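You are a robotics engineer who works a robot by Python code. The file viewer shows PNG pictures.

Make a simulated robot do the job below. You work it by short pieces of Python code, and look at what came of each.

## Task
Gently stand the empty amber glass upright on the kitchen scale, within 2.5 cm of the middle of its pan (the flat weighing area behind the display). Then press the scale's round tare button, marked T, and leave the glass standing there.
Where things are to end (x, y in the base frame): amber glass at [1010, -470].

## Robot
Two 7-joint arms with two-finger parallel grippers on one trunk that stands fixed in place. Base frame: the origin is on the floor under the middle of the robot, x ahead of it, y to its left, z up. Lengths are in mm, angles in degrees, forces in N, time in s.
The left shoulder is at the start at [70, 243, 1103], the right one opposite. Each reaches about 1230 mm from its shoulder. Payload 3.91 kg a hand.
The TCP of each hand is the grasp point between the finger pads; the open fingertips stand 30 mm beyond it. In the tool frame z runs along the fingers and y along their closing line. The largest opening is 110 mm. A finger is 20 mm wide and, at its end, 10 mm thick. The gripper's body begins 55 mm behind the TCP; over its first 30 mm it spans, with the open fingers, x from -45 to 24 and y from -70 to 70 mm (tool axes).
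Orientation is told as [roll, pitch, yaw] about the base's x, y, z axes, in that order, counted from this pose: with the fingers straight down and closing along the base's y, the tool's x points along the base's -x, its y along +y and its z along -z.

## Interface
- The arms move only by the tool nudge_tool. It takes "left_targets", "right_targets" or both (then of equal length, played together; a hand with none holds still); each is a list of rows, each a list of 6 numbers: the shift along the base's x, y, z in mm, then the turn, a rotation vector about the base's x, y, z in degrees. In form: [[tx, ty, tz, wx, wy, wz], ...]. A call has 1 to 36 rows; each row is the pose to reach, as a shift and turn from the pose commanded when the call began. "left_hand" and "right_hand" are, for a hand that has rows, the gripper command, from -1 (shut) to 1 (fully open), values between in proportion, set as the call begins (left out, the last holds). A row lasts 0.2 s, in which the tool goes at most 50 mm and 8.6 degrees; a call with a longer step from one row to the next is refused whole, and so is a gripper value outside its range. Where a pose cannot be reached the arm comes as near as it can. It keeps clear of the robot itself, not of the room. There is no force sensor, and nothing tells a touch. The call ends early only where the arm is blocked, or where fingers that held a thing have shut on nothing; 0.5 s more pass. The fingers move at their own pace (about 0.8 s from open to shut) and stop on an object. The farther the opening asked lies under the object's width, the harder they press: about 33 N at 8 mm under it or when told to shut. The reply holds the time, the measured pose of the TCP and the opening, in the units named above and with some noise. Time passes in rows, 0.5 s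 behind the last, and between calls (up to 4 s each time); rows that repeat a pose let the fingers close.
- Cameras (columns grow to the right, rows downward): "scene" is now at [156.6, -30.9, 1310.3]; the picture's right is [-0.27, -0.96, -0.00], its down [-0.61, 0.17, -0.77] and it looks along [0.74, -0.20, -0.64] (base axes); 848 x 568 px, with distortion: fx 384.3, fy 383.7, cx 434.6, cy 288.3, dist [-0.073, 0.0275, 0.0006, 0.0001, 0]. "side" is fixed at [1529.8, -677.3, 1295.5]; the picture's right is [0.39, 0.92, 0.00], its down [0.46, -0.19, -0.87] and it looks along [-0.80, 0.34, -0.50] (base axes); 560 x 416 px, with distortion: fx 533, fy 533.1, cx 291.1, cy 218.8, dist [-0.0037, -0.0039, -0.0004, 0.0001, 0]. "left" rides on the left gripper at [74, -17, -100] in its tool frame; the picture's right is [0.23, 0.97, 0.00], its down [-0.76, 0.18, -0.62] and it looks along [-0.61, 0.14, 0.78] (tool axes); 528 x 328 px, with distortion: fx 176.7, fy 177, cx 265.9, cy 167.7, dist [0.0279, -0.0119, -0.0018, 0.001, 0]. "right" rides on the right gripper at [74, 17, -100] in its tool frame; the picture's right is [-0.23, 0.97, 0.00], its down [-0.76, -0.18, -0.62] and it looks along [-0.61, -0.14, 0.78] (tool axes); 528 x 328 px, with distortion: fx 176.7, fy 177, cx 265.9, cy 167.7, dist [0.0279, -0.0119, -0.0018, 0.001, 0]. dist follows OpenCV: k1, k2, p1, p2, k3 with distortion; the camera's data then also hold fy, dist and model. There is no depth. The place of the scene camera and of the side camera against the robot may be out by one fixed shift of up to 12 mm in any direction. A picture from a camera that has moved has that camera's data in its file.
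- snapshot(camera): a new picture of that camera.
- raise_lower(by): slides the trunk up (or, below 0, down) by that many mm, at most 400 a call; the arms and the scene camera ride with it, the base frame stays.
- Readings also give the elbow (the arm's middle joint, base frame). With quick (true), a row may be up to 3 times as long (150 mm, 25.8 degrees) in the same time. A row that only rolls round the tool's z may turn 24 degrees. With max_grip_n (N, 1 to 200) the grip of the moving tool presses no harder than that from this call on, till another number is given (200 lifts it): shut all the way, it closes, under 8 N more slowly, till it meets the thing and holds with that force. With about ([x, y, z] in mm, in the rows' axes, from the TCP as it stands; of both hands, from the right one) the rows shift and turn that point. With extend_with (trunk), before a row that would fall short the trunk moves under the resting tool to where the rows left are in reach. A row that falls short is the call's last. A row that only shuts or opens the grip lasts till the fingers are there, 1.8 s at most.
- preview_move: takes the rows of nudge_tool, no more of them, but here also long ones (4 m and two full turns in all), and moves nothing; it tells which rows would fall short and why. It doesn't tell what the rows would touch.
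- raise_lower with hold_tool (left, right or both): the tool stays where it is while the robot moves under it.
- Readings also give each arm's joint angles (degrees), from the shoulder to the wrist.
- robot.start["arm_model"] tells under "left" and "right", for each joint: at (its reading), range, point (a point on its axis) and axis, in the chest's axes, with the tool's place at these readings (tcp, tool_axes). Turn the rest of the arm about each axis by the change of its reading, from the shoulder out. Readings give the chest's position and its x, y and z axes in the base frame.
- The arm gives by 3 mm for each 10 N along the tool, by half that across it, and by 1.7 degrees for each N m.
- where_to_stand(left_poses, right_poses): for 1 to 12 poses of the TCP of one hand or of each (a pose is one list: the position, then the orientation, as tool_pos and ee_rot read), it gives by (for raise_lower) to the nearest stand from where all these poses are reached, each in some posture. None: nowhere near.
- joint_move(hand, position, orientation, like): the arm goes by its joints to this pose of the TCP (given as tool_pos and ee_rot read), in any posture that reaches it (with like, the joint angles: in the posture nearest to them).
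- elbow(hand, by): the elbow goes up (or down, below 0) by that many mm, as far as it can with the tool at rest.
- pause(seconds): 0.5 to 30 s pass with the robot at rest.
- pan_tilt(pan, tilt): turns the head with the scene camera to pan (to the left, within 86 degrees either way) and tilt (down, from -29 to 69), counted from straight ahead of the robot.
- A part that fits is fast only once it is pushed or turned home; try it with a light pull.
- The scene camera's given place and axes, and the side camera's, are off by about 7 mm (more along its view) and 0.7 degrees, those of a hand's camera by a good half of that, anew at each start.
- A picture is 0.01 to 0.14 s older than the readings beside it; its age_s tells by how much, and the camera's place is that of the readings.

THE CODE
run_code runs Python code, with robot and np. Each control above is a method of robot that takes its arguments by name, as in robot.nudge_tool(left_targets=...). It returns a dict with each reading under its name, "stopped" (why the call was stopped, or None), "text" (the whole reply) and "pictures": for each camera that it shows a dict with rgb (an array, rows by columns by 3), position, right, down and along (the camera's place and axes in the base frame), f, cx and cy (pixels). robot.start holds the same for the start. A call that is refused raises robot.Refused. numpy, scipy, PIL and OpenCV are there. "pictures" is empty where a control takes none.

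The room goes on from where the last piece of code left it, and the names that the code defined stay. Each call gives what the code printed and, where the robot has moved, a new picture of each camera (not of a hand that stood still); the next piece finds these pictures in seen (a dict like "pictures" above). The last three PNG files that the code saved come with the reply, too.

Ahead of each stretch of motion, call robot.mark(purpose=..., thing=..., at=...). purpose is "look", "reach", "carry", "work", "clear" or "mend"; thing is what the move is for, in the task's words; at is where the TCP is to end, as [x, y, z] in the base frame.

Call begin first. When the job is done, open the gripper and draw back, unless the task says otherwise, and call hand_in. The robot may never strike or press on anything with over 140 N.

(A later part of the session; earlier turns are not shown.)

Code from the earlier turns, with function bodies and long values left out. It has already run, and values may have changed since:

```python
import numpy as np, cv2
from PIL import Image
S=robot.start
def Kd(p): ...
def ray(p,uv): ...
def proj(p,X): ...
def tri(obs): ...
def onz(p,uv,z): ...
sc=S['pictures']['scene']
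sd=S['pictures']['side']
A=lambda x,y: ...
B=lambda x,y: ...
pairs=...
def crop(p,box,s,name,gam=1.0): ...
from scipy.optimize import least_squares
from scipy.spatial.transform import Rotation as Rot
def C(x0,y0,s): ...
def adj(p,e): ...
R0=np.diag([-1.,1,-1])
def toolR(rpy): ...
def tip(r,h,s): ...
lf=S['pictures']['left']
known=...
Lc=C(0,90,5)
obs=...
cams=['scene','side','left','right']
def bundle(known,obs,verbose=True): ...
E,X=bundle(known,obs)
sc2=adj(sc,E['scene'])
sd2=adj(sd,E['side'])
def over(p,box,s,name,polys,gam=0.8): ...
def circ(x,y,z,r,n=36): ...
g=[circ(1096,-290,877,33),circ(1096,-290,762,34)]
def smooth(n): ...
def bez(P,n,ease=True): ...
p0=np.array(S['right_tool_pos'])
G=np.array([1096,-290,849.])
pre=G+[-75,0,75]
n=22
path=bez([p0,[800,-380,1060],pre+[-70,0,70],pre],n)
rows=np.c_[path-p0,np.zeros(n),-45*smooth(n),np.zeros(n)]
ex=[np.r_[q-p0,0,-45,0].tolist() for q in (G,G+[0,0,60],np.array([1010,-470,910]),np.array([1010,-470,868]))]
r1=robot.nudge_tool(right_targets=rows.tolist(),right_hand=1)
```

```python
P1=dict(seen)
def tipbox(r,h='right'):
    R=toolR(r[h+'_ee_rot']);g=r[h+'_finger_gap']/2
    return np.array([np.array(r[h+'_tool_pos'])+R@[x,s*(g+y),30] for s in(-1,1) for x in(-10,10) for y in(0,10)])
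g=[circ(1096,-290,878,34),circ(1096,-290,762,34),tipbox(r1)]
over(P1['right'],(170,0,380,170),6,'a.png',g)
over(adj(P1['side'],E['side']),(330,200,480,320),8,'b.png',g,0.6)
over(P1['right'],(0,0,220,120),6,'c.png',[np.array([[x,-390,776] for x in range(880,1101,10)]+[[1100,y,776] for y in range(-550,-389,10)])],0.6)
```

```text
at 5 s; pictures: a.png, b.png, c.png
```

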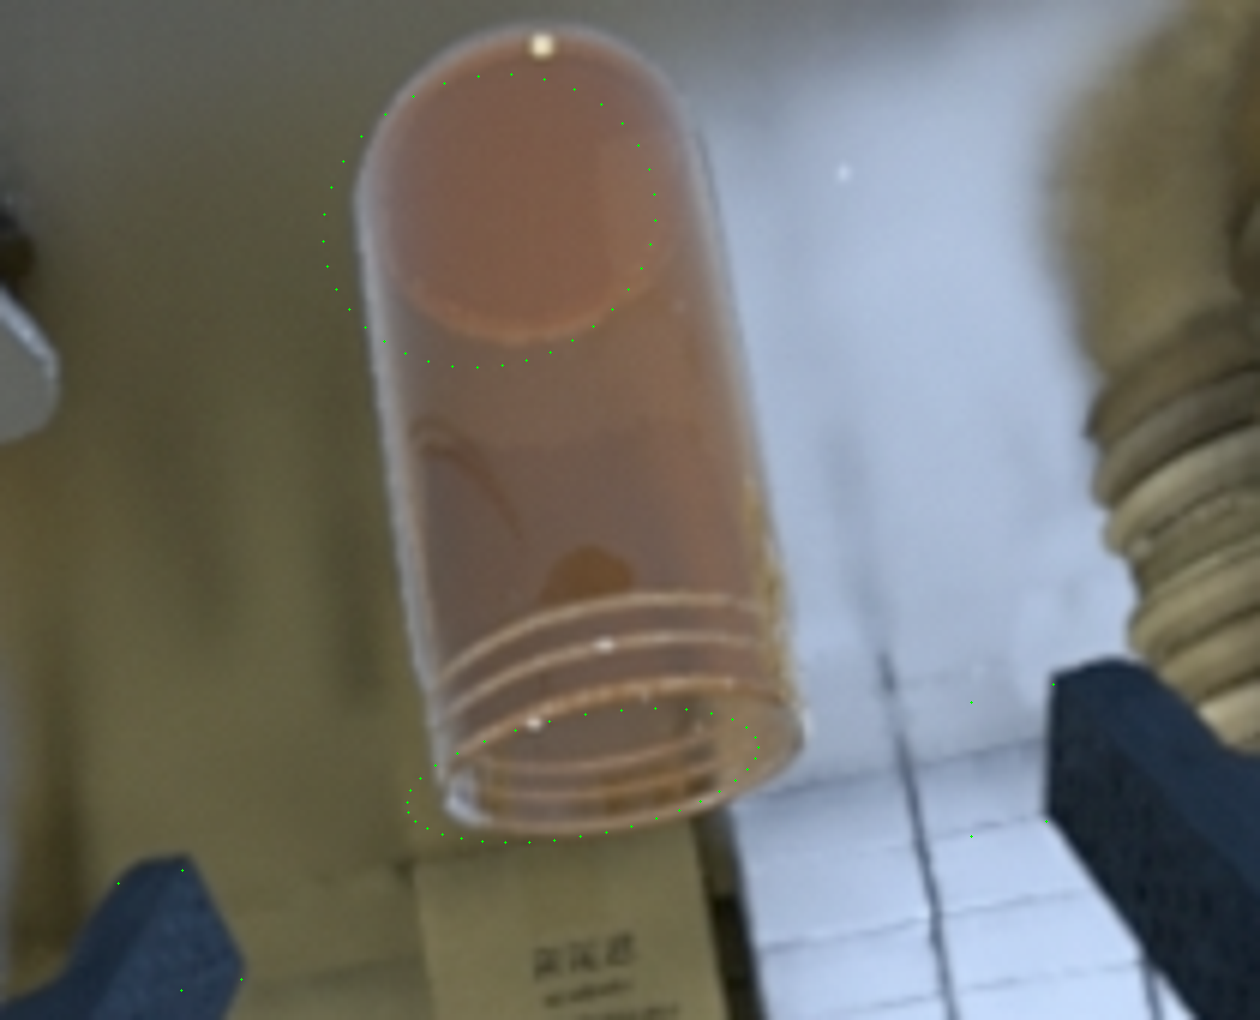

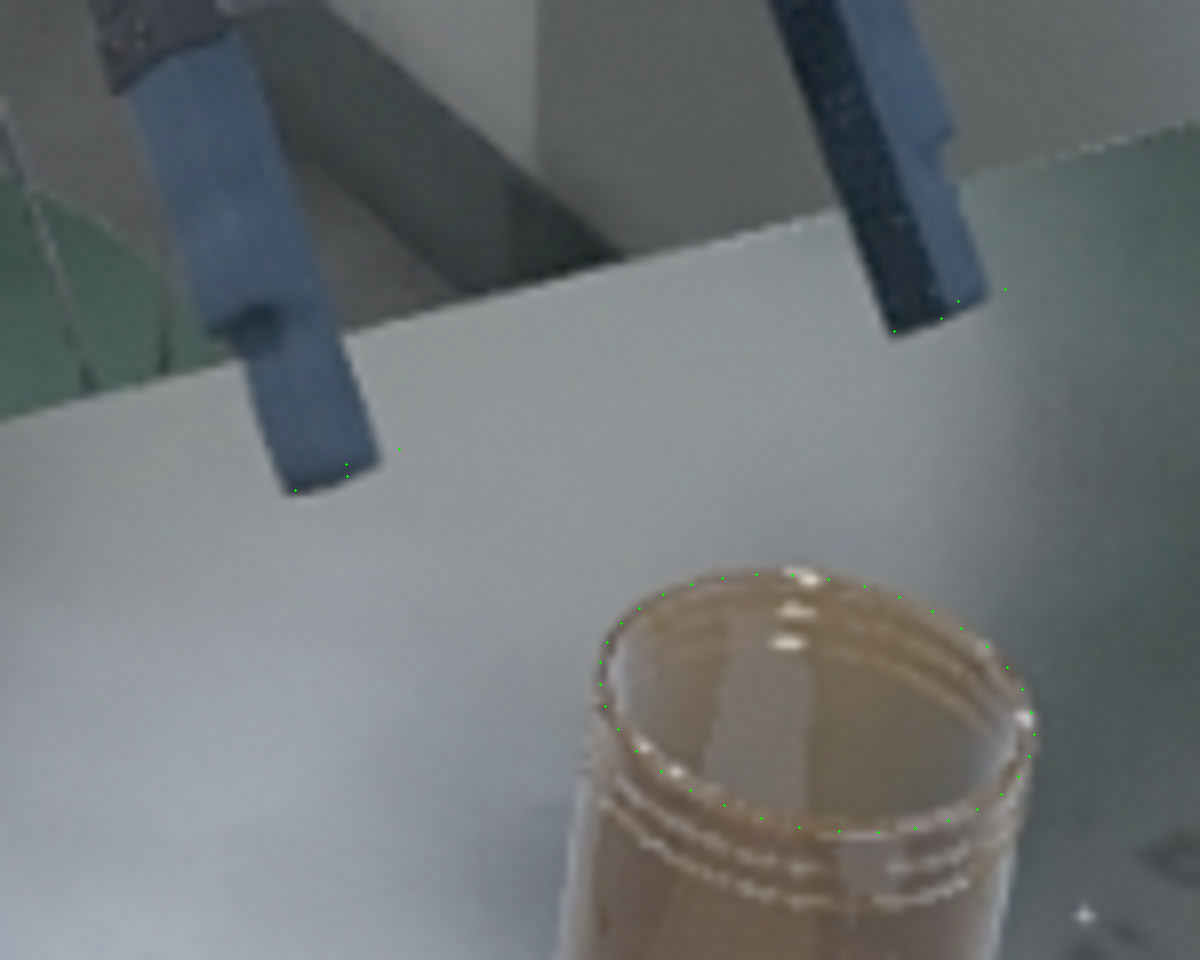

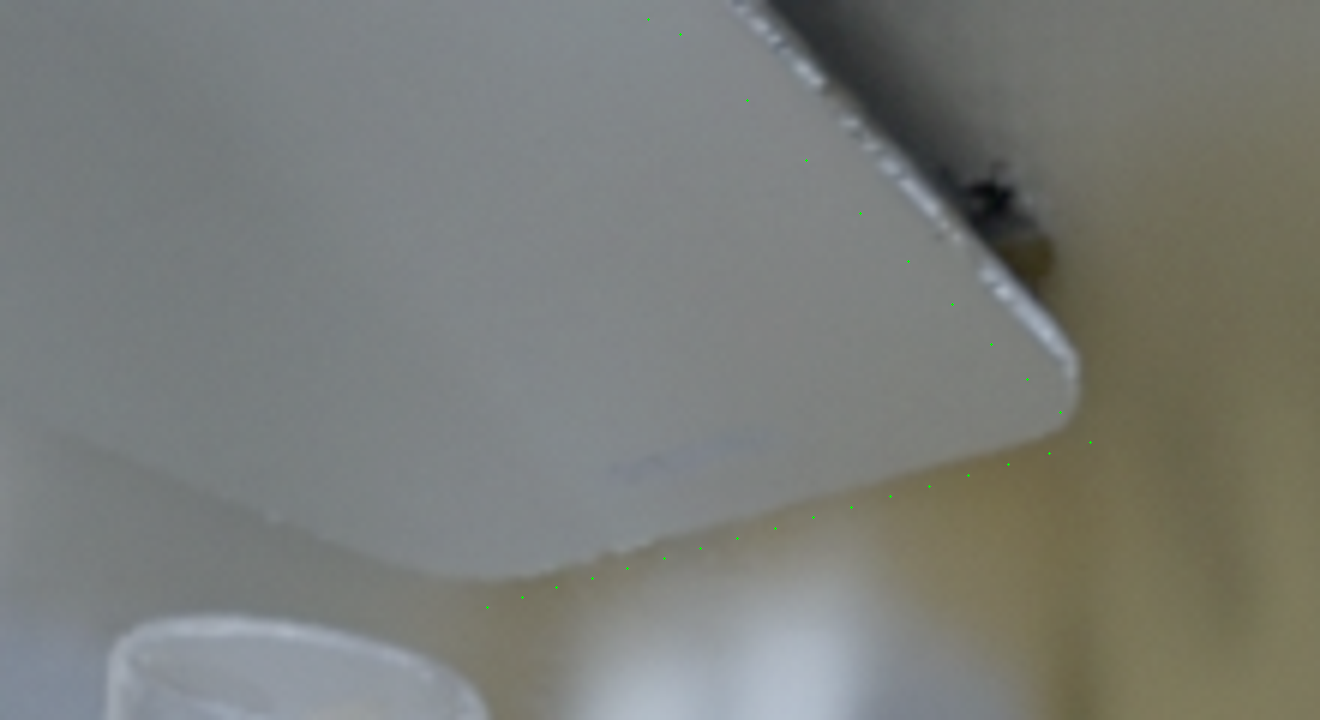

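```python
def tp(r,v,h='right'): return np.array(r[h+'_tool_pos'])+toolR(r[h+'_ee_rot'])@np.array(v,float)
Ra=C(170,0,6);Sb=C(330,200,8);Rc=C(0,0,6)
pr=P1['right']
known2=known+[('right',pr,tp(r1,[10,-55,30]),Ra(190,855)),('right',pr,tp(r1,[-10,-55,30]),Ra(245,965)),
('right',pr,tp(r1,[10,55,30]),Ra(1051,674)),('right',pr,tp(r1,[-10,55,30]),Ra(1046,814)),
('side',P1['side'],tp(r1,[0,-60,30]),Sb(334,478)),('side',P1['side'],tp(r1,[0,60,30]),Sb(940,318))]
obs2=obs+[('right',pr,'glass top',Ra(625,757)),('right',pr,'logo',Rc(690,455))]
def bundle(known,obs,verbose=True):
    names=sorted({o[2] for o in obs})
    X0=np.array([tri([(o[1],o[3]) for o in obs if o[2]==n])[0] for n in names])
    sig=np.array([[7,7,10,.6,.6,.6]]*2+[[3,3,6,.4,.4,.4]]*2)
    def res(x):
        E=x[:24].reshape(4,6);X=x[24:].reshape(-1,3);r=[(E/sig).ravel()]
        for c,p,P,uv in known: r.append((proj(adj(p,E[cams.index(c)]),P)[0]-uv)/1.0)
        for c,p,n,uv in obs: r.append((proj(adj(p,E[cams.index(c)]),X[names.index(n)])[0]-uv)/0.7)
        return np.concatenate(r)
    s=least_squares(res,np.r_[np.zeros(24),X0.ravel()])
    E=s.x[:24].reshape(4,6);X=s.x[24:].reshape(-1,3)
    sd_=np.sqrt(np.diag(np.linalg.inv(s.jac.T@s.jac)))[24:].reshape(-1,3)
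    if verbose:
        print(E.round(2))
        for n,x,e in zip(names,X,sd_): print(n,x.round(1),e.round(1))
        print(s.fun[24:].reshape(-1,2).round(1).tolist())
    return dict(zip(cams,E)),dict(zip(names,X))
E,X=bundle(known2,obs2)
gx,gy,gz=X['glass top']
g=[circ(gx,gy,gz,34),circ(gx,gy,gz-116,34),tipbox(r1)]
over(adj(pr,E['right']),(170,0,380,170),6,'a.png',g)
over(adj(pr,E['right']),(0,0,220,120),6,'c.png',[np.array([[x,-390,776] for x in range(880,1101,10)]+[[1100,y,776] for y in range(-550,-389,10)])],0.6)
```

```text
[[-2.19  4.46 -4.28 -0.25 -0.29  1.03]
 [ 8.63 -2.86  0.76  0.01  0.16  0.39]
 [-0.32  0.66 -0.76 -0.1  -0.14 -0.04]
 [-3.69  0.74 10.81 -0.03 -0.46 -0.28]]
button [ 905.1 -524.5  777.8] [1.8 1.4 1.5]
disp BL [ 916.6 -440.2  777.2] [1.8 1.3 1.4]
disp BR [ 917.8 -499.9  777.9] [1.8 1.3 1.4]
disp FL [ 891.3 -440.1  776.1] [1.8 1.3 1.4]
disp FR [ 891.2 -498.9  776.5] [1.8 1.3 1.4]
glass bot [1096.1 -287.5  762.8] [2.  1.6 1.9]
glass top [1095.8 -287.3  876.8] [1.4 0.8 0.8]
logo [1081.2 -469.2  777.7] [1.3 1.2 1.3]
[[0.5, -0.4], [-0.6, -0.1], [0.2, 0.3], [-0.1, 0.4], [1.1, -0.1], [-1.1, -0.6], [-0.0, 0.6], [0.5, 0.1], [-0.0, -0.5], [1.2, 0.7], [-0.3, -0.9], [-0.7, 0.6], [0.1, -0.3], [-0.1, -0.3], [0.1, 0.1], [0.4, 0.2], [0.1, 0.4], [-0.6, -0.3], [0.2, 0.2], [-0.4, -0.3], [-0.4, 0.0], [0.2, 0.2], [-0.3, -0.5], [0.2, 0.2], [-0.2, -0.6], [0.5, 0.2], [-0.3, 0.6], [-0.2, 0.1], [0.1, 0.0], [0.1, -0.0], [-0.3, -0.1], [0.5, 0.4], [0.5, 0.6], [-0.4, -0.2], [-0.2, -0.6], [0.1, 0.3], [-0.5, -0.0]]
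at 5 s; pictures: a.png, c.png
```

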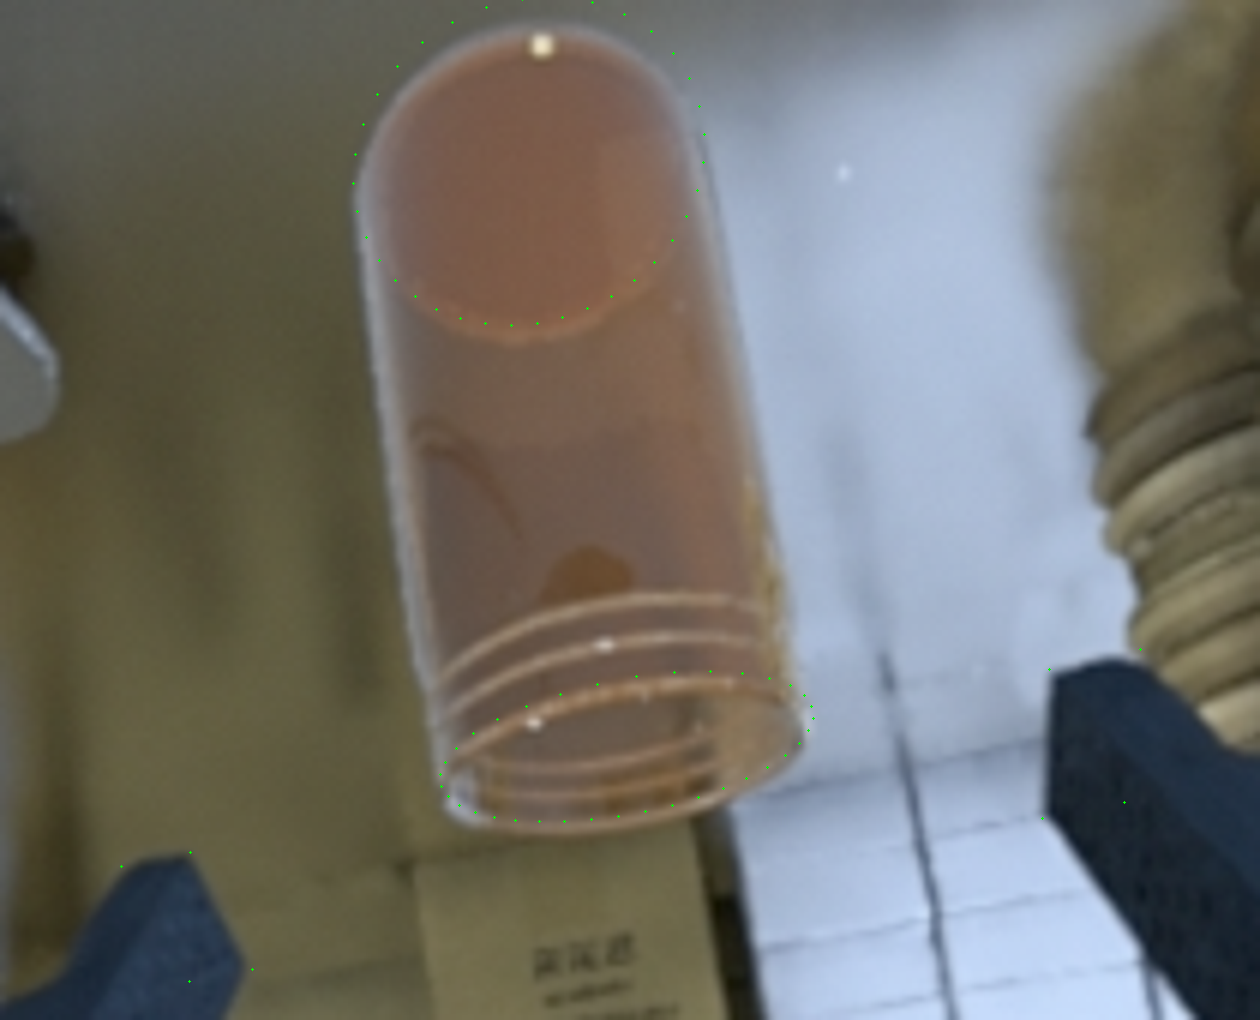

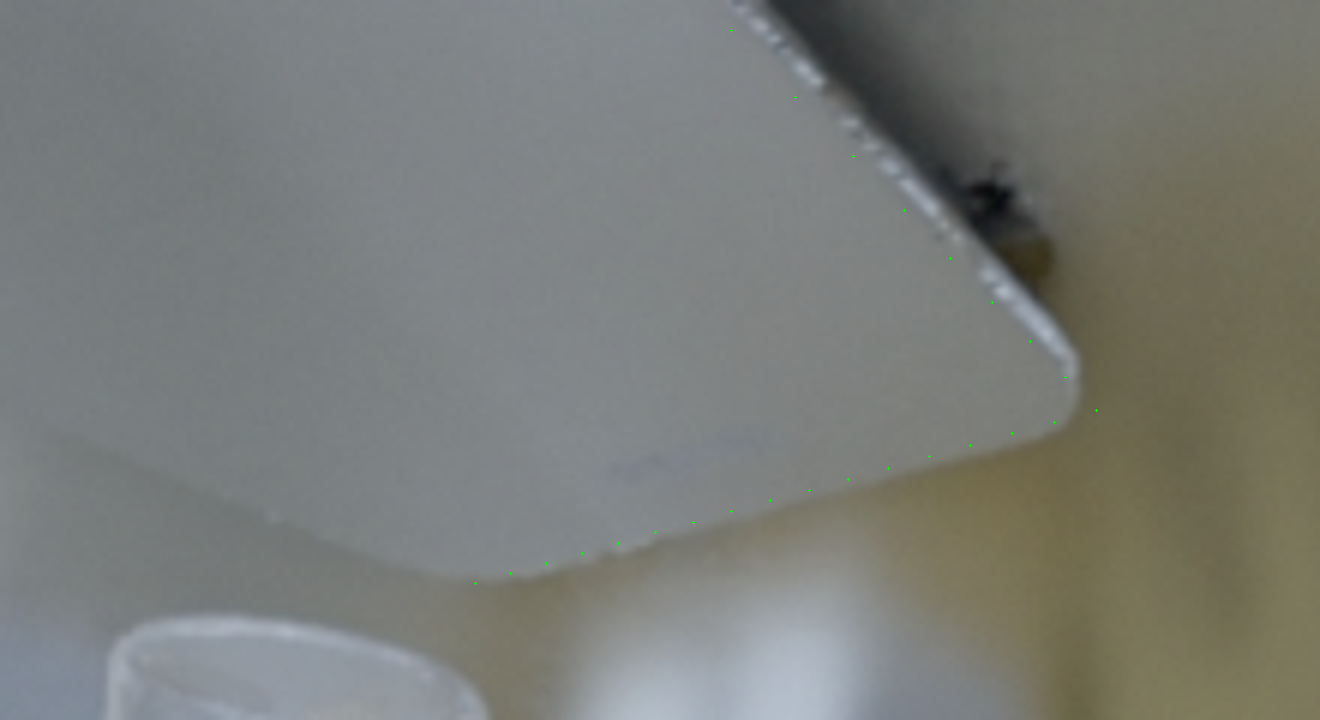

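```python
G=np.array([1097,-287.5,851.])
d=G-np.array(r1['right_tool_pos'])
robot.mark(purpose="reach",thing="amber glass",at=G.tolist())
r2=robot.nudge_tool(right_targets=np.c_[smooth(8)[:,None]*d,np.zeros((8,3))].tolist())
print(r2['stopped'],r2['right_tool_pos'],r2['right_ee_rot'],r2['right_joint angles'])
if r2['stopped'] is None and np.linalg.norm(np.array(r2['right_tool_pos'])-G)<4:
    r3=robot.nudge_tool(right_targets=[[0]*6],right_hand=-1,max_grip_n=18)
    print(r3['text'])
```

```text
None [1033.1, -289.2, 915.3] [0.2, -44.7, -0.1] [-65.3, 145.9, 44.0, 84.5, 67.2, -33.3, 70.5]
at 6 s; pictures: scene, right, side
```

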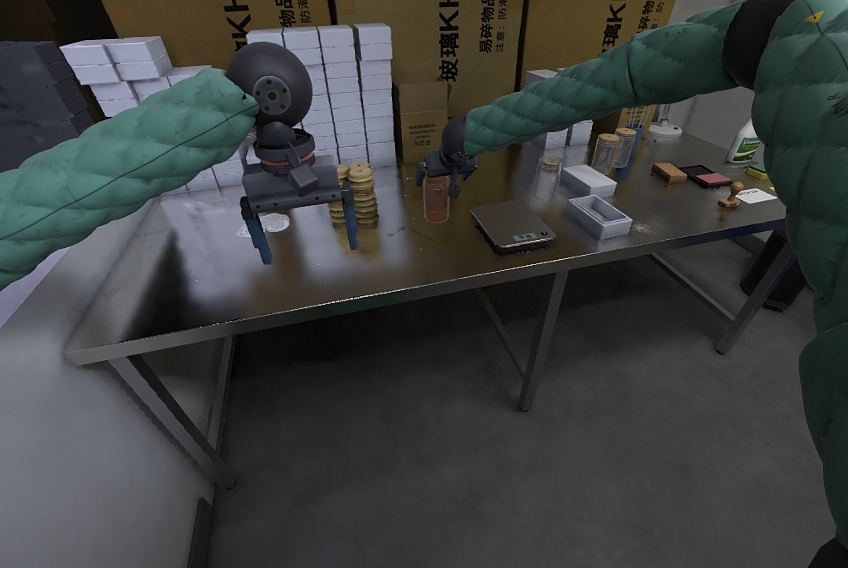

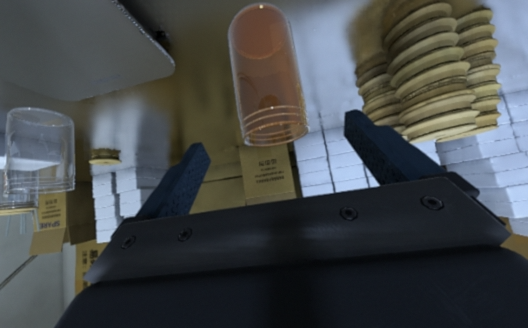

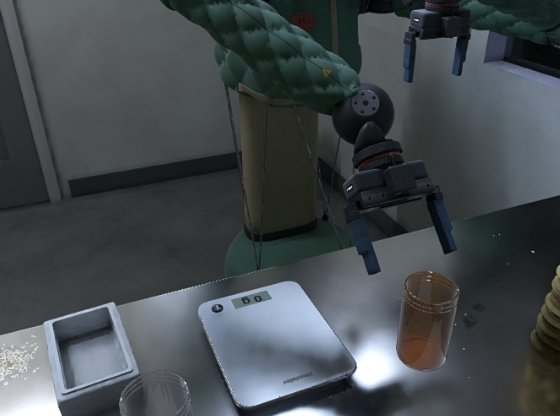

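```python
print(r2['text'])
p=np.array(r2['right_tool_pos']);d=G-p
print(robot.preview_move(right_targets=np.c_[smooth(8)[:,None]*d,np.zeros((8,3))].tolist())['text'])
AM=S['arm_model']['right']
def fk(q,r):
    R=np.eye(3);t=np.zeros(3);pts=[]
    for i in range(7):
        a=np.array(AM['axis'][i]);a/=np.linalg.norm(a);c=np.array(AM['point'][i])
        pts.append(R@c+t)
        Ri=Rot.from_rotvec(a*np.radians(q[i]-AM['at'][i])).as_matrix()
        t=t+R@(c-Ri@c);R=R@Ri
    Cm=np.array(r['chest axes']).T;cp=np.array(r['chest position'])
    return Cm@(R@AM['tcp']+t)+cp, Cm@R@np.array(AM['tool_axes']).T, np.array(pts)@Cm.T+cp
for r in (S,r1,r2):
    a,b,c=fk(r['right_joint angles'],r);print(a.round(1),r['right_tool_pos'],c[3].round(1),r['right_elbow'])
```

```text
t: 6.4
left_tool_pos: [640.7, 27.7, 1029.7]
left_ee_rot: [0.1, 0.1, 0.0]
left_finger_gap: 110.0
left_joint angles: [83.3, 31.3, -67.8, 116.7, 92.7, -109.2, 84.7]
left_elbow: [547.9, 492.5, 1062.6]
right_tool_pos: [1033.1, -289.2, 915.3]
right_ee_rot: [0.2, -44.7, -0.1]
right_finger_gap: 110.0
right_joint angles: [-65.3, 145.9, 44.0, 84.5, 67.2, -33.3, 70.5]
right_elbow: [500.7, -524.6, 1275.3]
right hand out of reach, approached as far as the arm can: row 3 (row 3: joint 1, 2 at its end (1 is at the shoulder); short by 17.0 mm and 0.0 degrees)
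right joints allow a turn about the tool's z of: [100.0, -240.0]
trunk travel left (down, up): [-548.0, 392.0]
chest position: [12.2, -1.2, 1104.2]
chest axes: [[0.9999, -0.0001, -0.011], [0.0001, 1.0, 0.001], [0.011, -0.001, 0.9999]]
head pan, tilt: [-15.4, 39.1]
right hand would fall short: row 2, 3, 4, 5, 6, 7, 8 (row 2: joint 1, 2 at its end (1 is at the shoulder); short by 12.0 mm and 0.0 degrees; another posture of the arm reaches the last pose; with extend_with the robot looks for a place from which the rows are in reach)
[ 470.2 -575.  1082.5] [475.7, -578.2, 1076.3] [  -2.8 -737.4 1311.9] [-2.9, -737.1, 1313.1]
[1015.9 -285.7  937.4] [1022.5, -287.8, 926.9] [ 498.5 -522.4 1290.5] [494.7, -524.9, 1291.1]
[1027.  -286.2  924.2] [1033.1, -289.2, 915.3] [ 506.5 -521.8 1272.9] [500.7, -524.6, 1275.3]
at 6 s; pictures: scene, side
```

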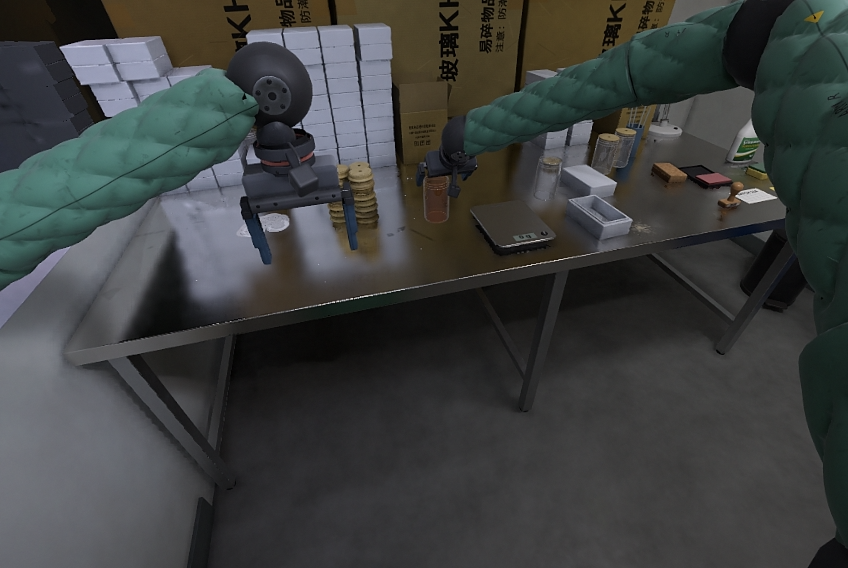

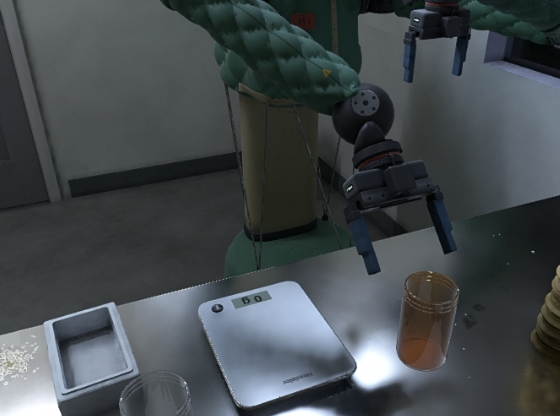

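```python
from scipy.optimize import minimize
rng=np.array(AM['range']);q0=np.array(r2['right_joint angles'])
off=np.array(r2['right_tool_pos'])-fk(q0,r2)[0]
Roff=toolR(r2['right_ee_rot'])@fk(q0,r2)[1].T
def best(P,rpy,dz):
    Rt=toolR(rpy)
    def eq(x):
        a,b,c=fk(x[:7],r2);return np.r_[(a+off+[0,0,dz]-P)/10,Rot.from_matrix(Roff@b@Rt.T).as_rotvec(degrees=True)]
    s=minimize(lambda x:-x[7],np.r_[q0,0],constraints=[{'type':'eq','fun':eq},{'type':'ineq','fun':lambda x:np.r_[x[:7]-rng[:,0]-x[7],rng[:,1]-x[:7]-x[7]]}],method='SLSQP',options={'maxiter':100})
    return s.x.round(0),s.success
for dz in (0,-65,-120,-180,-250):
    print('dz',dz)
    for nm,P,rpy in (('grasp',G,[0,-45,0]),('grasp y20',G,[0,-45,20]),('grasp y35',G,[0,-45,35]),('grasp p60 y20',G,[0,-60,20]),('place',[1010,-470,869],[0,-45,0]),('press',[905,-524.5,807],[0,0,0])):
        print('  ',nm,*best(np.array(P),rpy,dz))
```

```text
dz 0
   grasp [-72. 153.  41.  71.  72. -26.  67.  -6.] True
   grasp y20 [-71. 152.  37.  69. 117. -14.  11.  -5.] True
   grasp y35 [-72. 153.  35.  64. -11.  19. 130.  -6.] True
   grasp p60 y20 [-71. 152.  33.  73. -29.  -8. 157.  -5.] True
   place [-60. 141.  26.  83.  71. -16.  66.   6.] True
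   press [-62. 143.  22.  74. 133. -53.   8.   4.] True
dz -65
   grasp [-70. 151.  46.  72.  77. -31.  60.  -4.] True
   grasp y20 [-69. 150.  42.  70. 113. -20.  12.  -3.] True
   grasp y35 [-69. 150.  40.  66. 153. -23. -37.  -3.] True
   grasp p60 y20 [-68. 149.  38.  75.  22.  -5. 104.  -2.] True
   place [-57. 138.  31.  83.  81. -22.  53.   9.] True
   press [-59. 140.  27.  75. 128. -60.  11.   7.] True
dz -120
   grasp [-68. 149.  50.  73.  80. -36.  55.  -2.] True
   grasp y20 [-67. 148.  47.  70. 111. -25.  12.  -1.] True
   grasp y35 [-67. 148.  45.  66. 144. -28. -30.  -1.] True
   grasp p60 y20 [-66. 147.  42.  76.  68.  -7.  56.   0.] True
   place [-55. 136.  35.  84.  86. -27.  46.  11.] True
   press [-56. 137.  31.  75. 125. -66.  13.  10.] True
dz -180
   grasp [-67. 148.  55.  72.  82. -41.  50.  -1.] True
   grasp y20 [-65. 146.  52.  70. 109. -31.  11.   1.] True
   grasp y35 [-66. 147.  50.  65. 137. -33. -24.   0.] True
   grasp p60 y20 [-64. 145.  47.  76.  87. -12.  35.   2.] True
   place [-53. 134.  40.  83.  90. -33.  40.  13.] True
   press [-55. 136.  37.  75. 122. -73.  14.  11.] True
dz -250
   grasp [-66. 147.  62.  70.  84. -47.  44.   0.] True
   grasp y20 [-65. 146.  58.  68. 108. -38.  10.   1.] True
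   grasp y35 [-65. 146.  57.  64. 131. -40. -20.   1.] True
   grasp p60 y20 [-62. 143.  52.  75.  95. -19.  24.   4.] True
   place [-52. 133.  46.  81.  93. -40.  34.  14.] True
   press [-53. 134.  43.  73. 119. -80.  14.  13.] True
at 6 s; pictures: none, as the robot has not moved
```

```python
for dz in (-180,-220,-260):
    print('dz',dz)
    for pit in (-60,-68):
        for yaw in (10,18):
            print('  ',pit,yaw,best(G,[0,pit,yaw],dz)[0],best(np.array([1010,-470,869]),[0,pit,yaw],dz)[0])
sc2=adj(sc,E['scene']);sd2=adj(sd,E['side'])
print('table edge',onz(sc2,(72,351),758),onz(sc2,(560,259),758),onz(sd2,(300,259),758))
print('wall foot',onz(sc2,(214,505),0),onz(sc2,(207,565),0),onz(sd2,(380,238),0),onz(sd2,(335,195),0))
crop(sd,(380,0,560,220),4,'a.png',0.5);crop(sc,(0,100,260,420),3,'b.png',0.7);crop(lf,(300,0,528,328),3,'c.png',0.7)
```

```text
dz -180
   -60 10 [-64. 145.  48.  78.  60. -21.  66.   2.] [-51. 132.  34.  86.  71. -12.  52.  15.]
   -60 18 [-64. 145.  47.  76.  78. -14.  44.   2.] [-49. 135.  27.  84. -37.   6. 160.  12.]
   -68 10 [-64. 145.  46.  80.  30. -20.  95.   2.] [-51. 132.  31.  88.  15. -10. 107.  15.]
   -68 18 [-64. 145.  44.  78.  26. -10.  96.   2.] [-52. 131.  32.  86. -40.  -2. 158.  14.]
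dz -220
   -60 10 [-63. 144.  52.  77.  67. -24.  57.   3.] [-50. 131.  37.  86.  81. -16.  40.  16.]
   -60 18 [-63. 144.  50.  76.  85. -17.  36.   3.] [-50. 131.  36.  84. 118. -13.   0.  16.]
   -68 10 [-63. 144.  49.  80.  40. -20.  84.   3.] [-49. 130.  34.  88.  39. -11.  82.  17.]
   -68 18 [-62. 143.  48.  78.  47. -11.  74.   4.] [-48. 131.  31.  86. -37.   1. 156.  16.]
dz -260
   -60 10 [-63. 144.  55.  76.  72. -27.  51.   3.] [-49. 130.  40.  85.  88. -20.  33.  17.]
   -60 18 [-62. 143.  54.  75.  90. -21.  30.   4.] [-49. 130.  39.  83. 117. -17.   1.  17.]
   -68 10 [-62. 143.  52.  79.  49. -22.  73.   4.] [-48. 129.  38.  87.  59. -13.  61.  18.]
   -68 18 [-62. 143.  51.  77.  64. -13.  57.   4.] [-45. 132.  30.  85. -36.   3. 157.  15.]
table edge [817.3 548.  758. ] [ 810.5 -525.7  758. ] [ 809.4 -344.2  758. ]
wall foot [815.7 561.5   0. ] [640.9 557.3   0. ] [-213.5  516.5    0. ] [-676.7  524.2    0. ]
at 6 s; pictures: a.png, b.png, c.png
```

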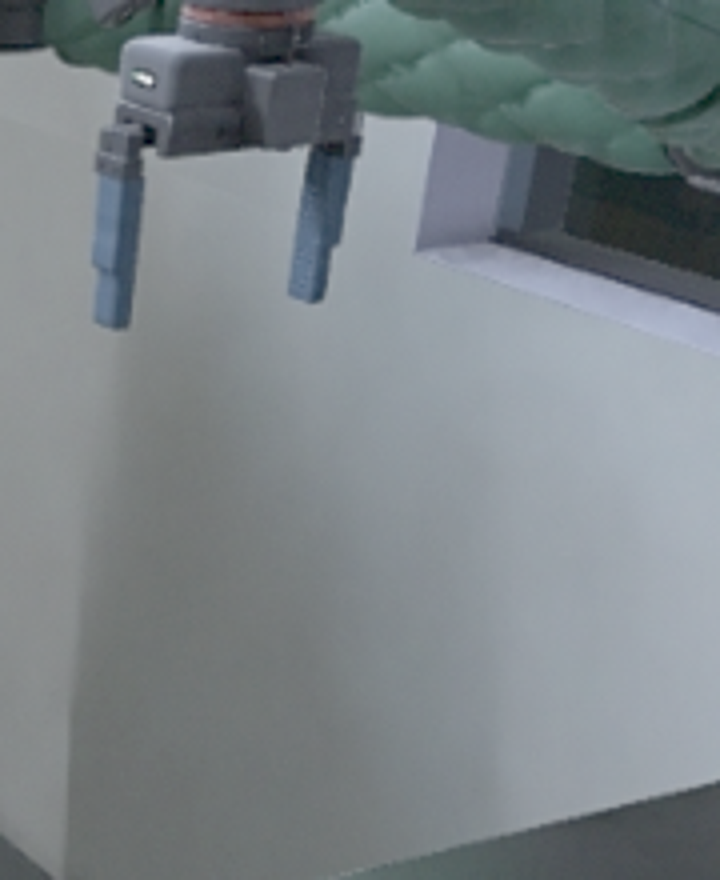

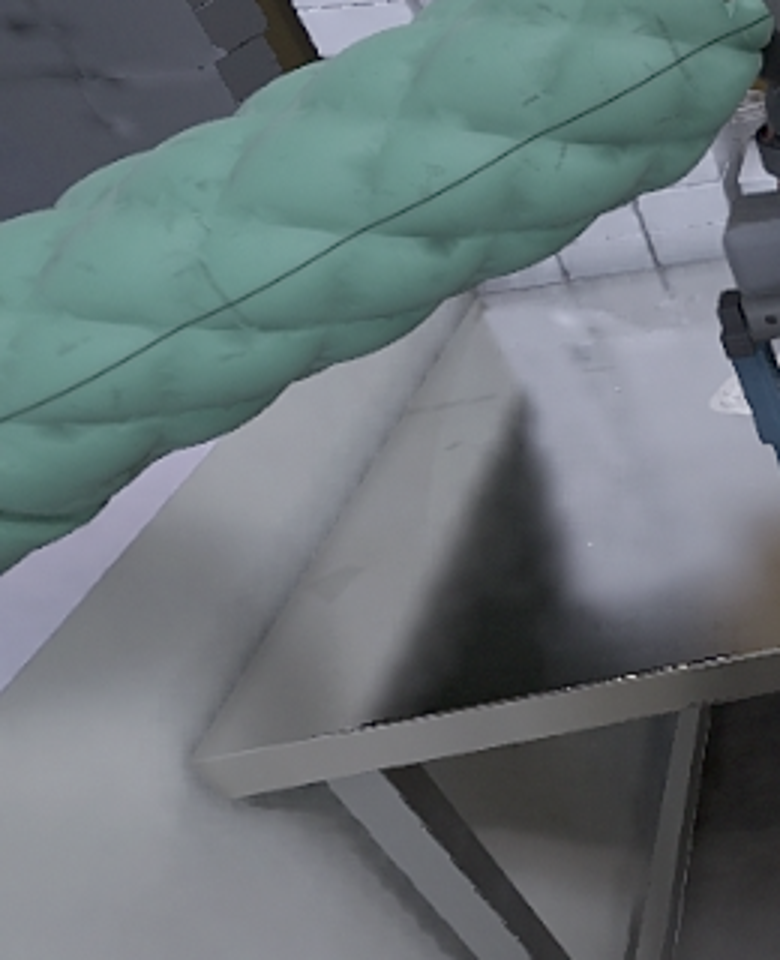

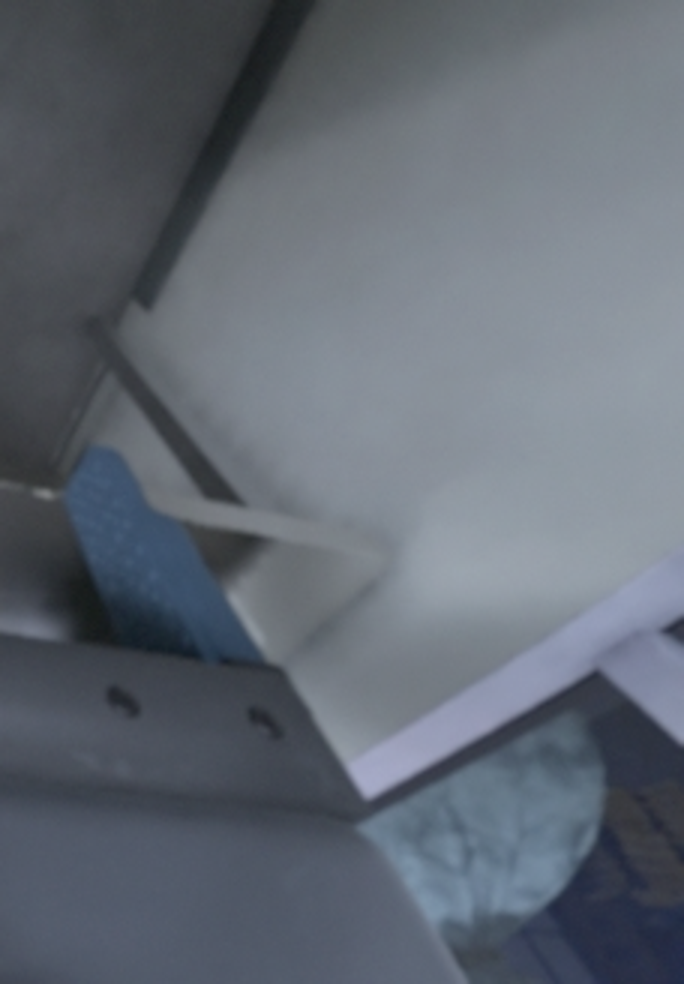

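```python
def ony(p,uv,y):
    o,v=ray(p,uv);return (o+v*(y-o[1])/v[1]).round(0)
for y in (540,555,570,585):
    print(y,ony(sc2,(0,330),y),ony(sc2,(73,246),y),ony(sd2,(484,62),y),ony(sd2,(559,89),y),ony(lf,(416,255),y),ony(lf,(527,184),y))
AL=S['arm_model']['left']
def fkl(q,r,AM=AL):
    R=np.eye(3);t=np.zeros(3);pts=[]
    for i in range(7):
        a=np.array(AM['axis'][i]);a/=np.linalg.norm(a);c=np.array(AM['point'][i])
        pts.append(R@c+t)
        Ri=Rot.from_rotvec(a*np.radians(q[i]-AM['at'][i])).as_matrix()
        t=t+R@(c-Ri@c);R=R@Ri
    Cm=np.array(r['chest axes']).T;cp=np.array(r['chest position'])
    return Cm@(R@AM['tcp']+t)+cp, Cm@R@np.array(AM['tool_axes']).T, np.array(pts)@Cm.T+cp
def track(q,d,f,n=20):
    q=np.array(q,float)
    for _ in range(n):
        a,b,c=f(q,r2);J=np.zeros((6,7))
        for i in range(7):
            dq=q.copy();dq[i]+=.01;a2,b2,_=f(dq,r2);J[:,i]=np.r_[a2-a,Rot.from_matrix(b2@b.T).as_rotvec(degrees=True)]/.01
        q+=np.linalg.pinv(J)@np.array(d)/n
    return q.round(0),f(q,r2)[2][3].round(0)
for d in ([0,-70,0],[0,-100,0],[40,-80,0],[60,-80,0]):
    print(d,track(r2['left_joint angles'],d+[0,0,0],fkl))
def sph(p,c,r):
    c=np.array(c);v=c-p['position'];v/=np.linalg.norm(v);a=np.cross(v,[0,0,1]);a/=np.linalg.norm(a);b=np.cross(v,a)
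    t=np.linspace(0,2*np.pi,90);return c+r*(np.cos(t)[:,None]*a+np.sin(t)[:,None]*b)
pp=adj(seen['scene'],E['scene'])
over(pp,(600,0,848,150),4,'a.png',[sph(pp,r2['right_elbow'],r) for r in (60,80)],0.6)
over(sd2,(440,0,560,100),8,'b.png',[sph(sd2,S['left_elbow'],r) for r in (60,80)],0.6)
```

```text
540 [737. 540. 896.] [995. 540. 895.] [227. 540. 890.] [522. 540. 885.] [967. 540. 887.] [682. 540. 889.]
555 [753. 555. 885.] [1017.  555.  884.] [211. 555. 885.] [510. 555. 879.] [979. 555. 880.] [685. 555. 882.]
570 [768. 570. 874.] [1040.  570.  873.] [195. 570. 880.] [497. 570. 874.] [990. 570. 873.] [688. 570. 875.]
585 [784. 585. 863.] [1062.  585.  862.] [179. 585. 875.] [485. 585. 869.] [1001.  585.  866.] [692. 585. 868.]
[0, -70, 0] (array([  84.,   24.,  -69.,  113.,   92., -109.,   88.]), array([ 582.,  432., 1064.]))
[0, -100, 0] (array([  85.,   21.,  -70.,  111.,   91., -109.,   90.]), array([ 592.,  403., 1066.]))
[40, -80, 0] (array([  85.,   22.,  -70.,  107.,   90., -109.,   84.]), array([ 587.,  417., 1067.]))
[60, -80, 0] (array([  85.,   22.,  -70.,  105.,   89., -108.,   82.]), array([ 588.,  414., 1068.]))
at 6 s; pictures: a.png, b.png
```

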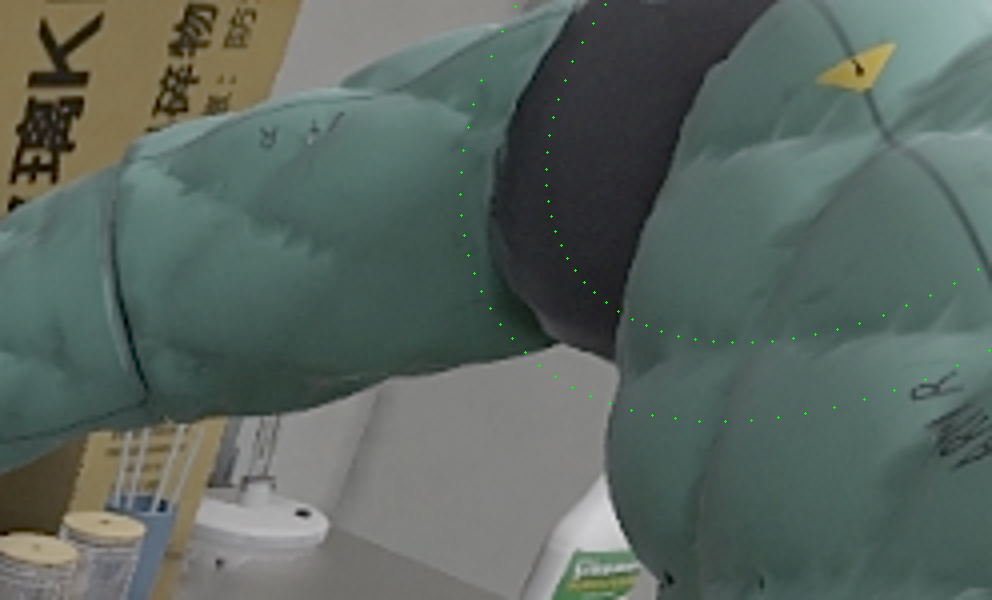

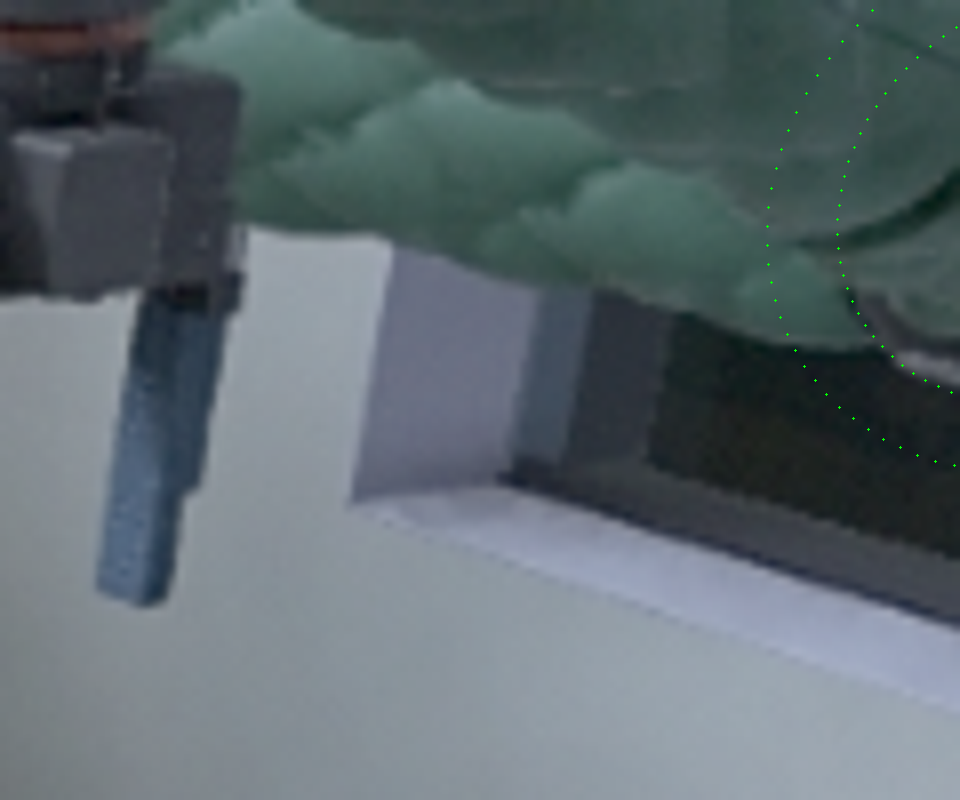

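```python
robot.mark(purpose="reach",thing="amber glass",at=G.tolist())
r3=robot.nudge_tool(left_targets=np.c_[smooth(4)[:,None]*np.array([0,-70,0]),np.zeros((4,3))].tolist())
print(r3['left_elbow'],r3['left_tool_pos'],r3['right_tool_pos'])
if r3['left_elbow'][1]<450:
    r4=robot.raise_lower(by=-220,hold_tool="right")
    print(r4['text'])
```

```text
[570.0, 450.0, 1138.9] [640.0, -40.9, 1031.1] [1033.1, -288.9, 915.1]
at 8 s; pictures: scene, left, side
```

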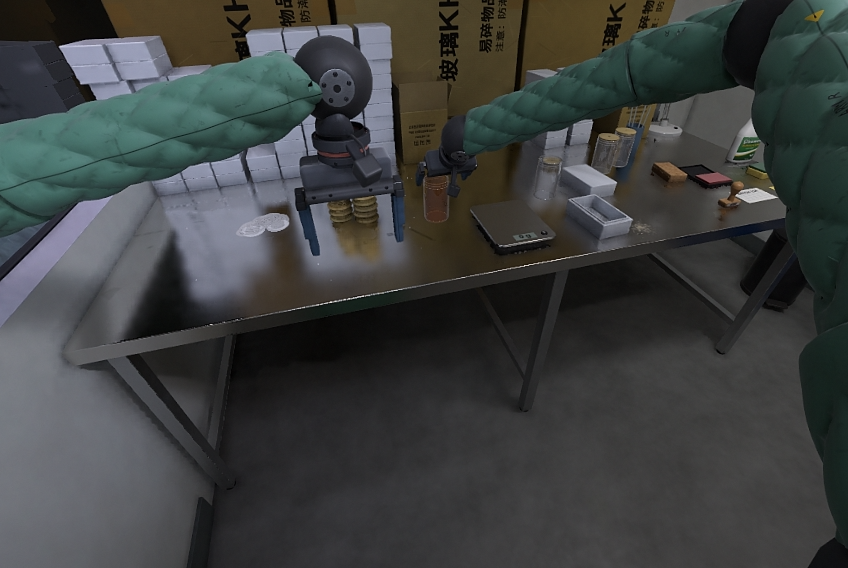

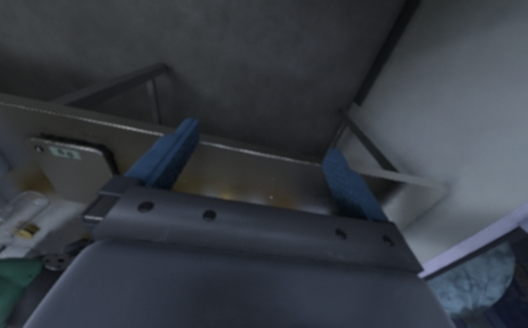

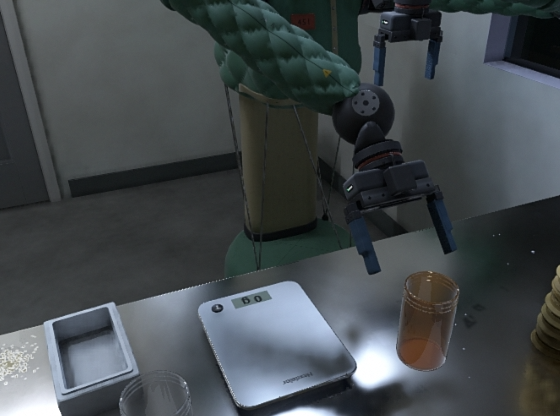

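```python
r4=robot.raise_lower(by=-220,hold_tool="right")
print(r4['text'])
def rv(r,rpy): return Rot.from_matrix(toolR(rpy)@toolR(r['right_ee_rot']).T).as_rotvec(degrees=True)
G=np.array([1097,-287.5,850.])
p=np.array(r4['right_tool_pos'])
for rpy in ([0,-55,8],[0,-60,10],[0,-65,12]):
    rows=np.c_[smooth(8)[:,None]*(G-p),smooth(8)[:,None]*rv(r4,rpy)]
    print(rpy,robot.preview_move(right_targets=rows.tolist())['text'])
```

```text
t: 12.2
left_tool_pos: [639.9, -39.8, 810.3]
left_ee_rot: [0.1, 0.1, 0.0]
left_finger_gap: 110.0
left_joint angles: [92.9, 26.2, -79.3, 112.8, 96.6, -100.0, 87.3]
left_elbow: [570.1, 449.1, 916.6]
right_tool_pos: [1033.0, -289.3, 915.2]
right_ee_rot: [0.1, -44.7, -0.1]
right_finger_gap: 110.0
right_joint angles: [-53.7, 145.3, 49.0, 81.3, 88.3, -43.4, 50.2]
right_elbow: [455.0, -527.5, 1139.1]
trunk travel left (down, up): [-328.0, 612.0]
chest position: [9.8, -1.7, 885.1]
chest axes: [[0.9999, 0.0, -0.0106], [0.0, 1.0, 0.0015], [0.0106, -0.0015, 0.9999]]
head pan, tilt: [-15.4, 39.1]
[0, -55, 8] every row is in reach
[0, -60, 10] every row is in reach
[0, -65, 12] every row is in reach
at 12 s; pictures: scene, left, side
```

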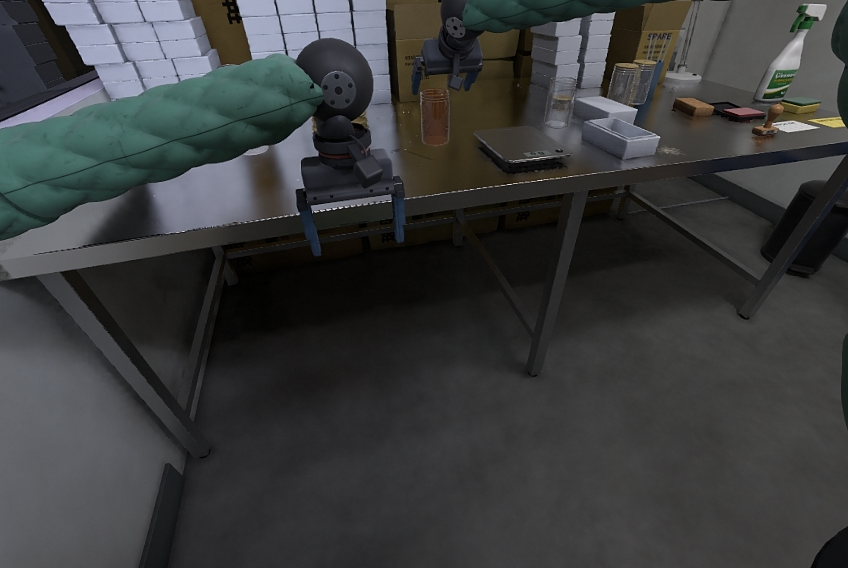

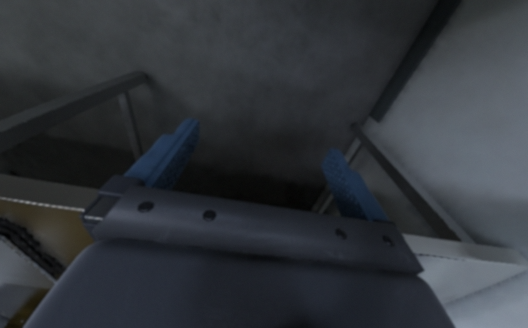

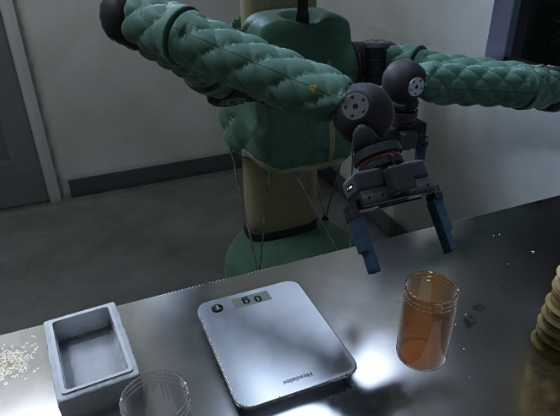

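```python
P4=dict(seen)
RPY=[0,-60,10]
rows=np.c_[smooth(8)[:,None]*(G-p),smooth(8)[:,None]*rv(r4,RPY)]
robot.mark(purpose="reach",thing="amber glass",at=G.tolist())
r5=robot.nudge_tool(right_targets=rows.tolist())
print(r5['text'])
if r5['stopped'] is None and np.linalg.norm(np.array(r5['right_tool_pos'])-G)<4:
    r6=robot.nudge_tool(right_targets=[[0]*6],right_hand=-1,max_grip_n=18)
    print(r6['text'])
```

```text
t: 14.3
left_tool_pos: [639.1, -40.3, 811.4]
left_ee_rot: [0.1, 0.1, 0.0]
left_finger_gap: 110.0
left_joint angles: [92.9, 26.3, -79.3, 112.9, 96.6, -100.0, 87.4]
left_elbow: [570.3, 450.4, 915.7]
right_tool_pos: [1095.5, -287.7, 848.7]
right_ee_rot: [0.2, -60.3, 10.0]
right_finger_gap: 110.0
right_joint angles: [-62.3, 145.1, 49.5, 77.3, 66.3, -22.5, 59.6]
right_elbow: [486.2, -529.8, 1074.5]
right joints allow a turn about the tool's z of: [120.0, -230.0]
trunk travel left (down, up): [-328.0, 612.0]
chest position: [10.0, -1.8, 885.0]
chest axes: [[0.9999, 0.0, -0.0109], [0.0, 1.0, 0.0015], [0.0109, -0.0015, 0.9999]]
head pan, tilt: [-15.4, 39.1]
t: 16.5
left_tool_pos: [639.2, -40.3, 811.3]
left_ee_rot: [0.1, 0.1, 0.0]
left_finger_gap: 110.0
left_joint angles: [92.9, 26.3, -79.3, 112.9, 96.6, -100.0, 87.3]
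left_elbow: [570.3, 450.4, 915.7]
right_tool_pos: [1096.7, -287.0, 848.7]
right_ee_rot: [-0.1, -60.3, 10.3]
right_finger_gap: 69.4
right_joint angles: [-62.3, 145.2, 49.3, 77.1, 66.9, -22.3, 59.0]
right_elbow: [487.0, -525.1, 1081.0]
right joints allow a turn about the tool's z of: [120.0, -230.0]
trunk travel left (down, up): [-328.0, 612.0]
chest position: [10.0, -1.7, 885.1]
chest axes: [[0.9999, 0.0, -0.0108], [0.0, 1.0, 0.0015], [0.0108, -0.0015, 0.9999]]
head pan, tilt: [-15.4, 39.1]
at 16 s; pictures: scene, right, side
```

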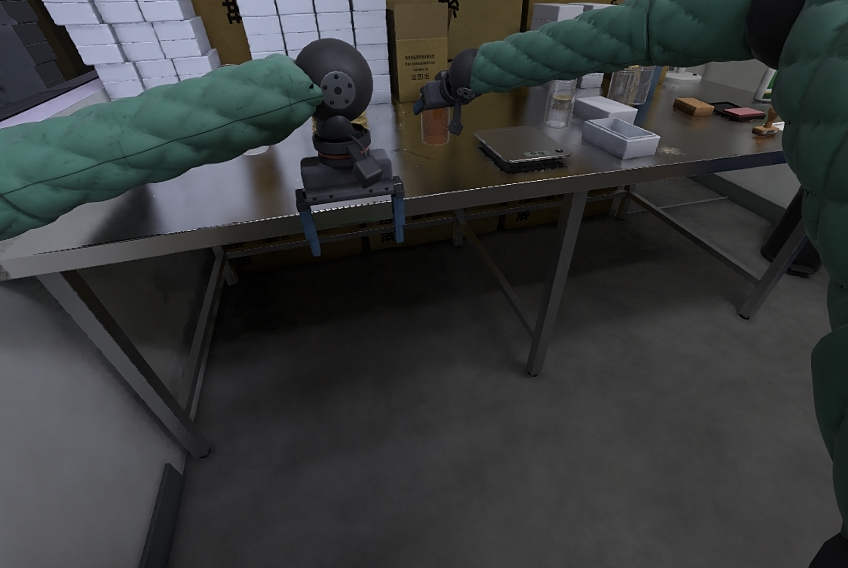

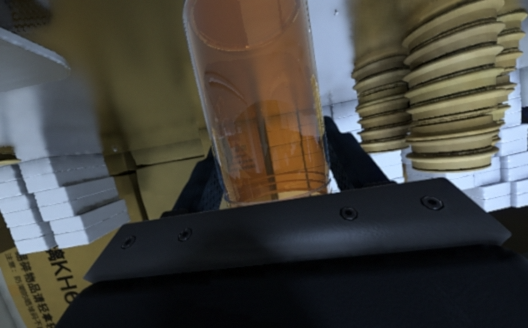

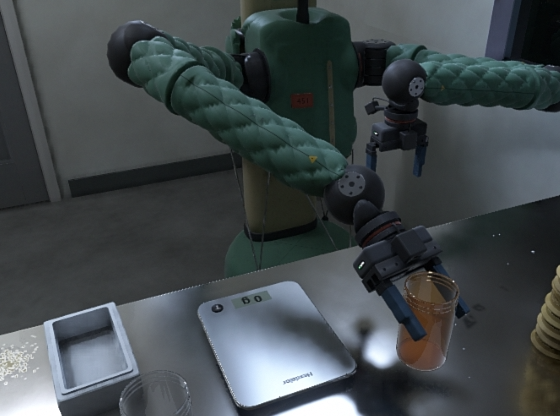

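```python
P6=dict(seen)
crop(P4['scene'],(410,80,600,200),7,'a.png',0.6)
crop(P6['side'],(340,240,500,390),6,'b.png',0.6)
crop(P6['right'],(0,0,350,220),4,'c.png',0.6)
```

```text
at 16 s; pictures: a.png, b.png, c.png
```

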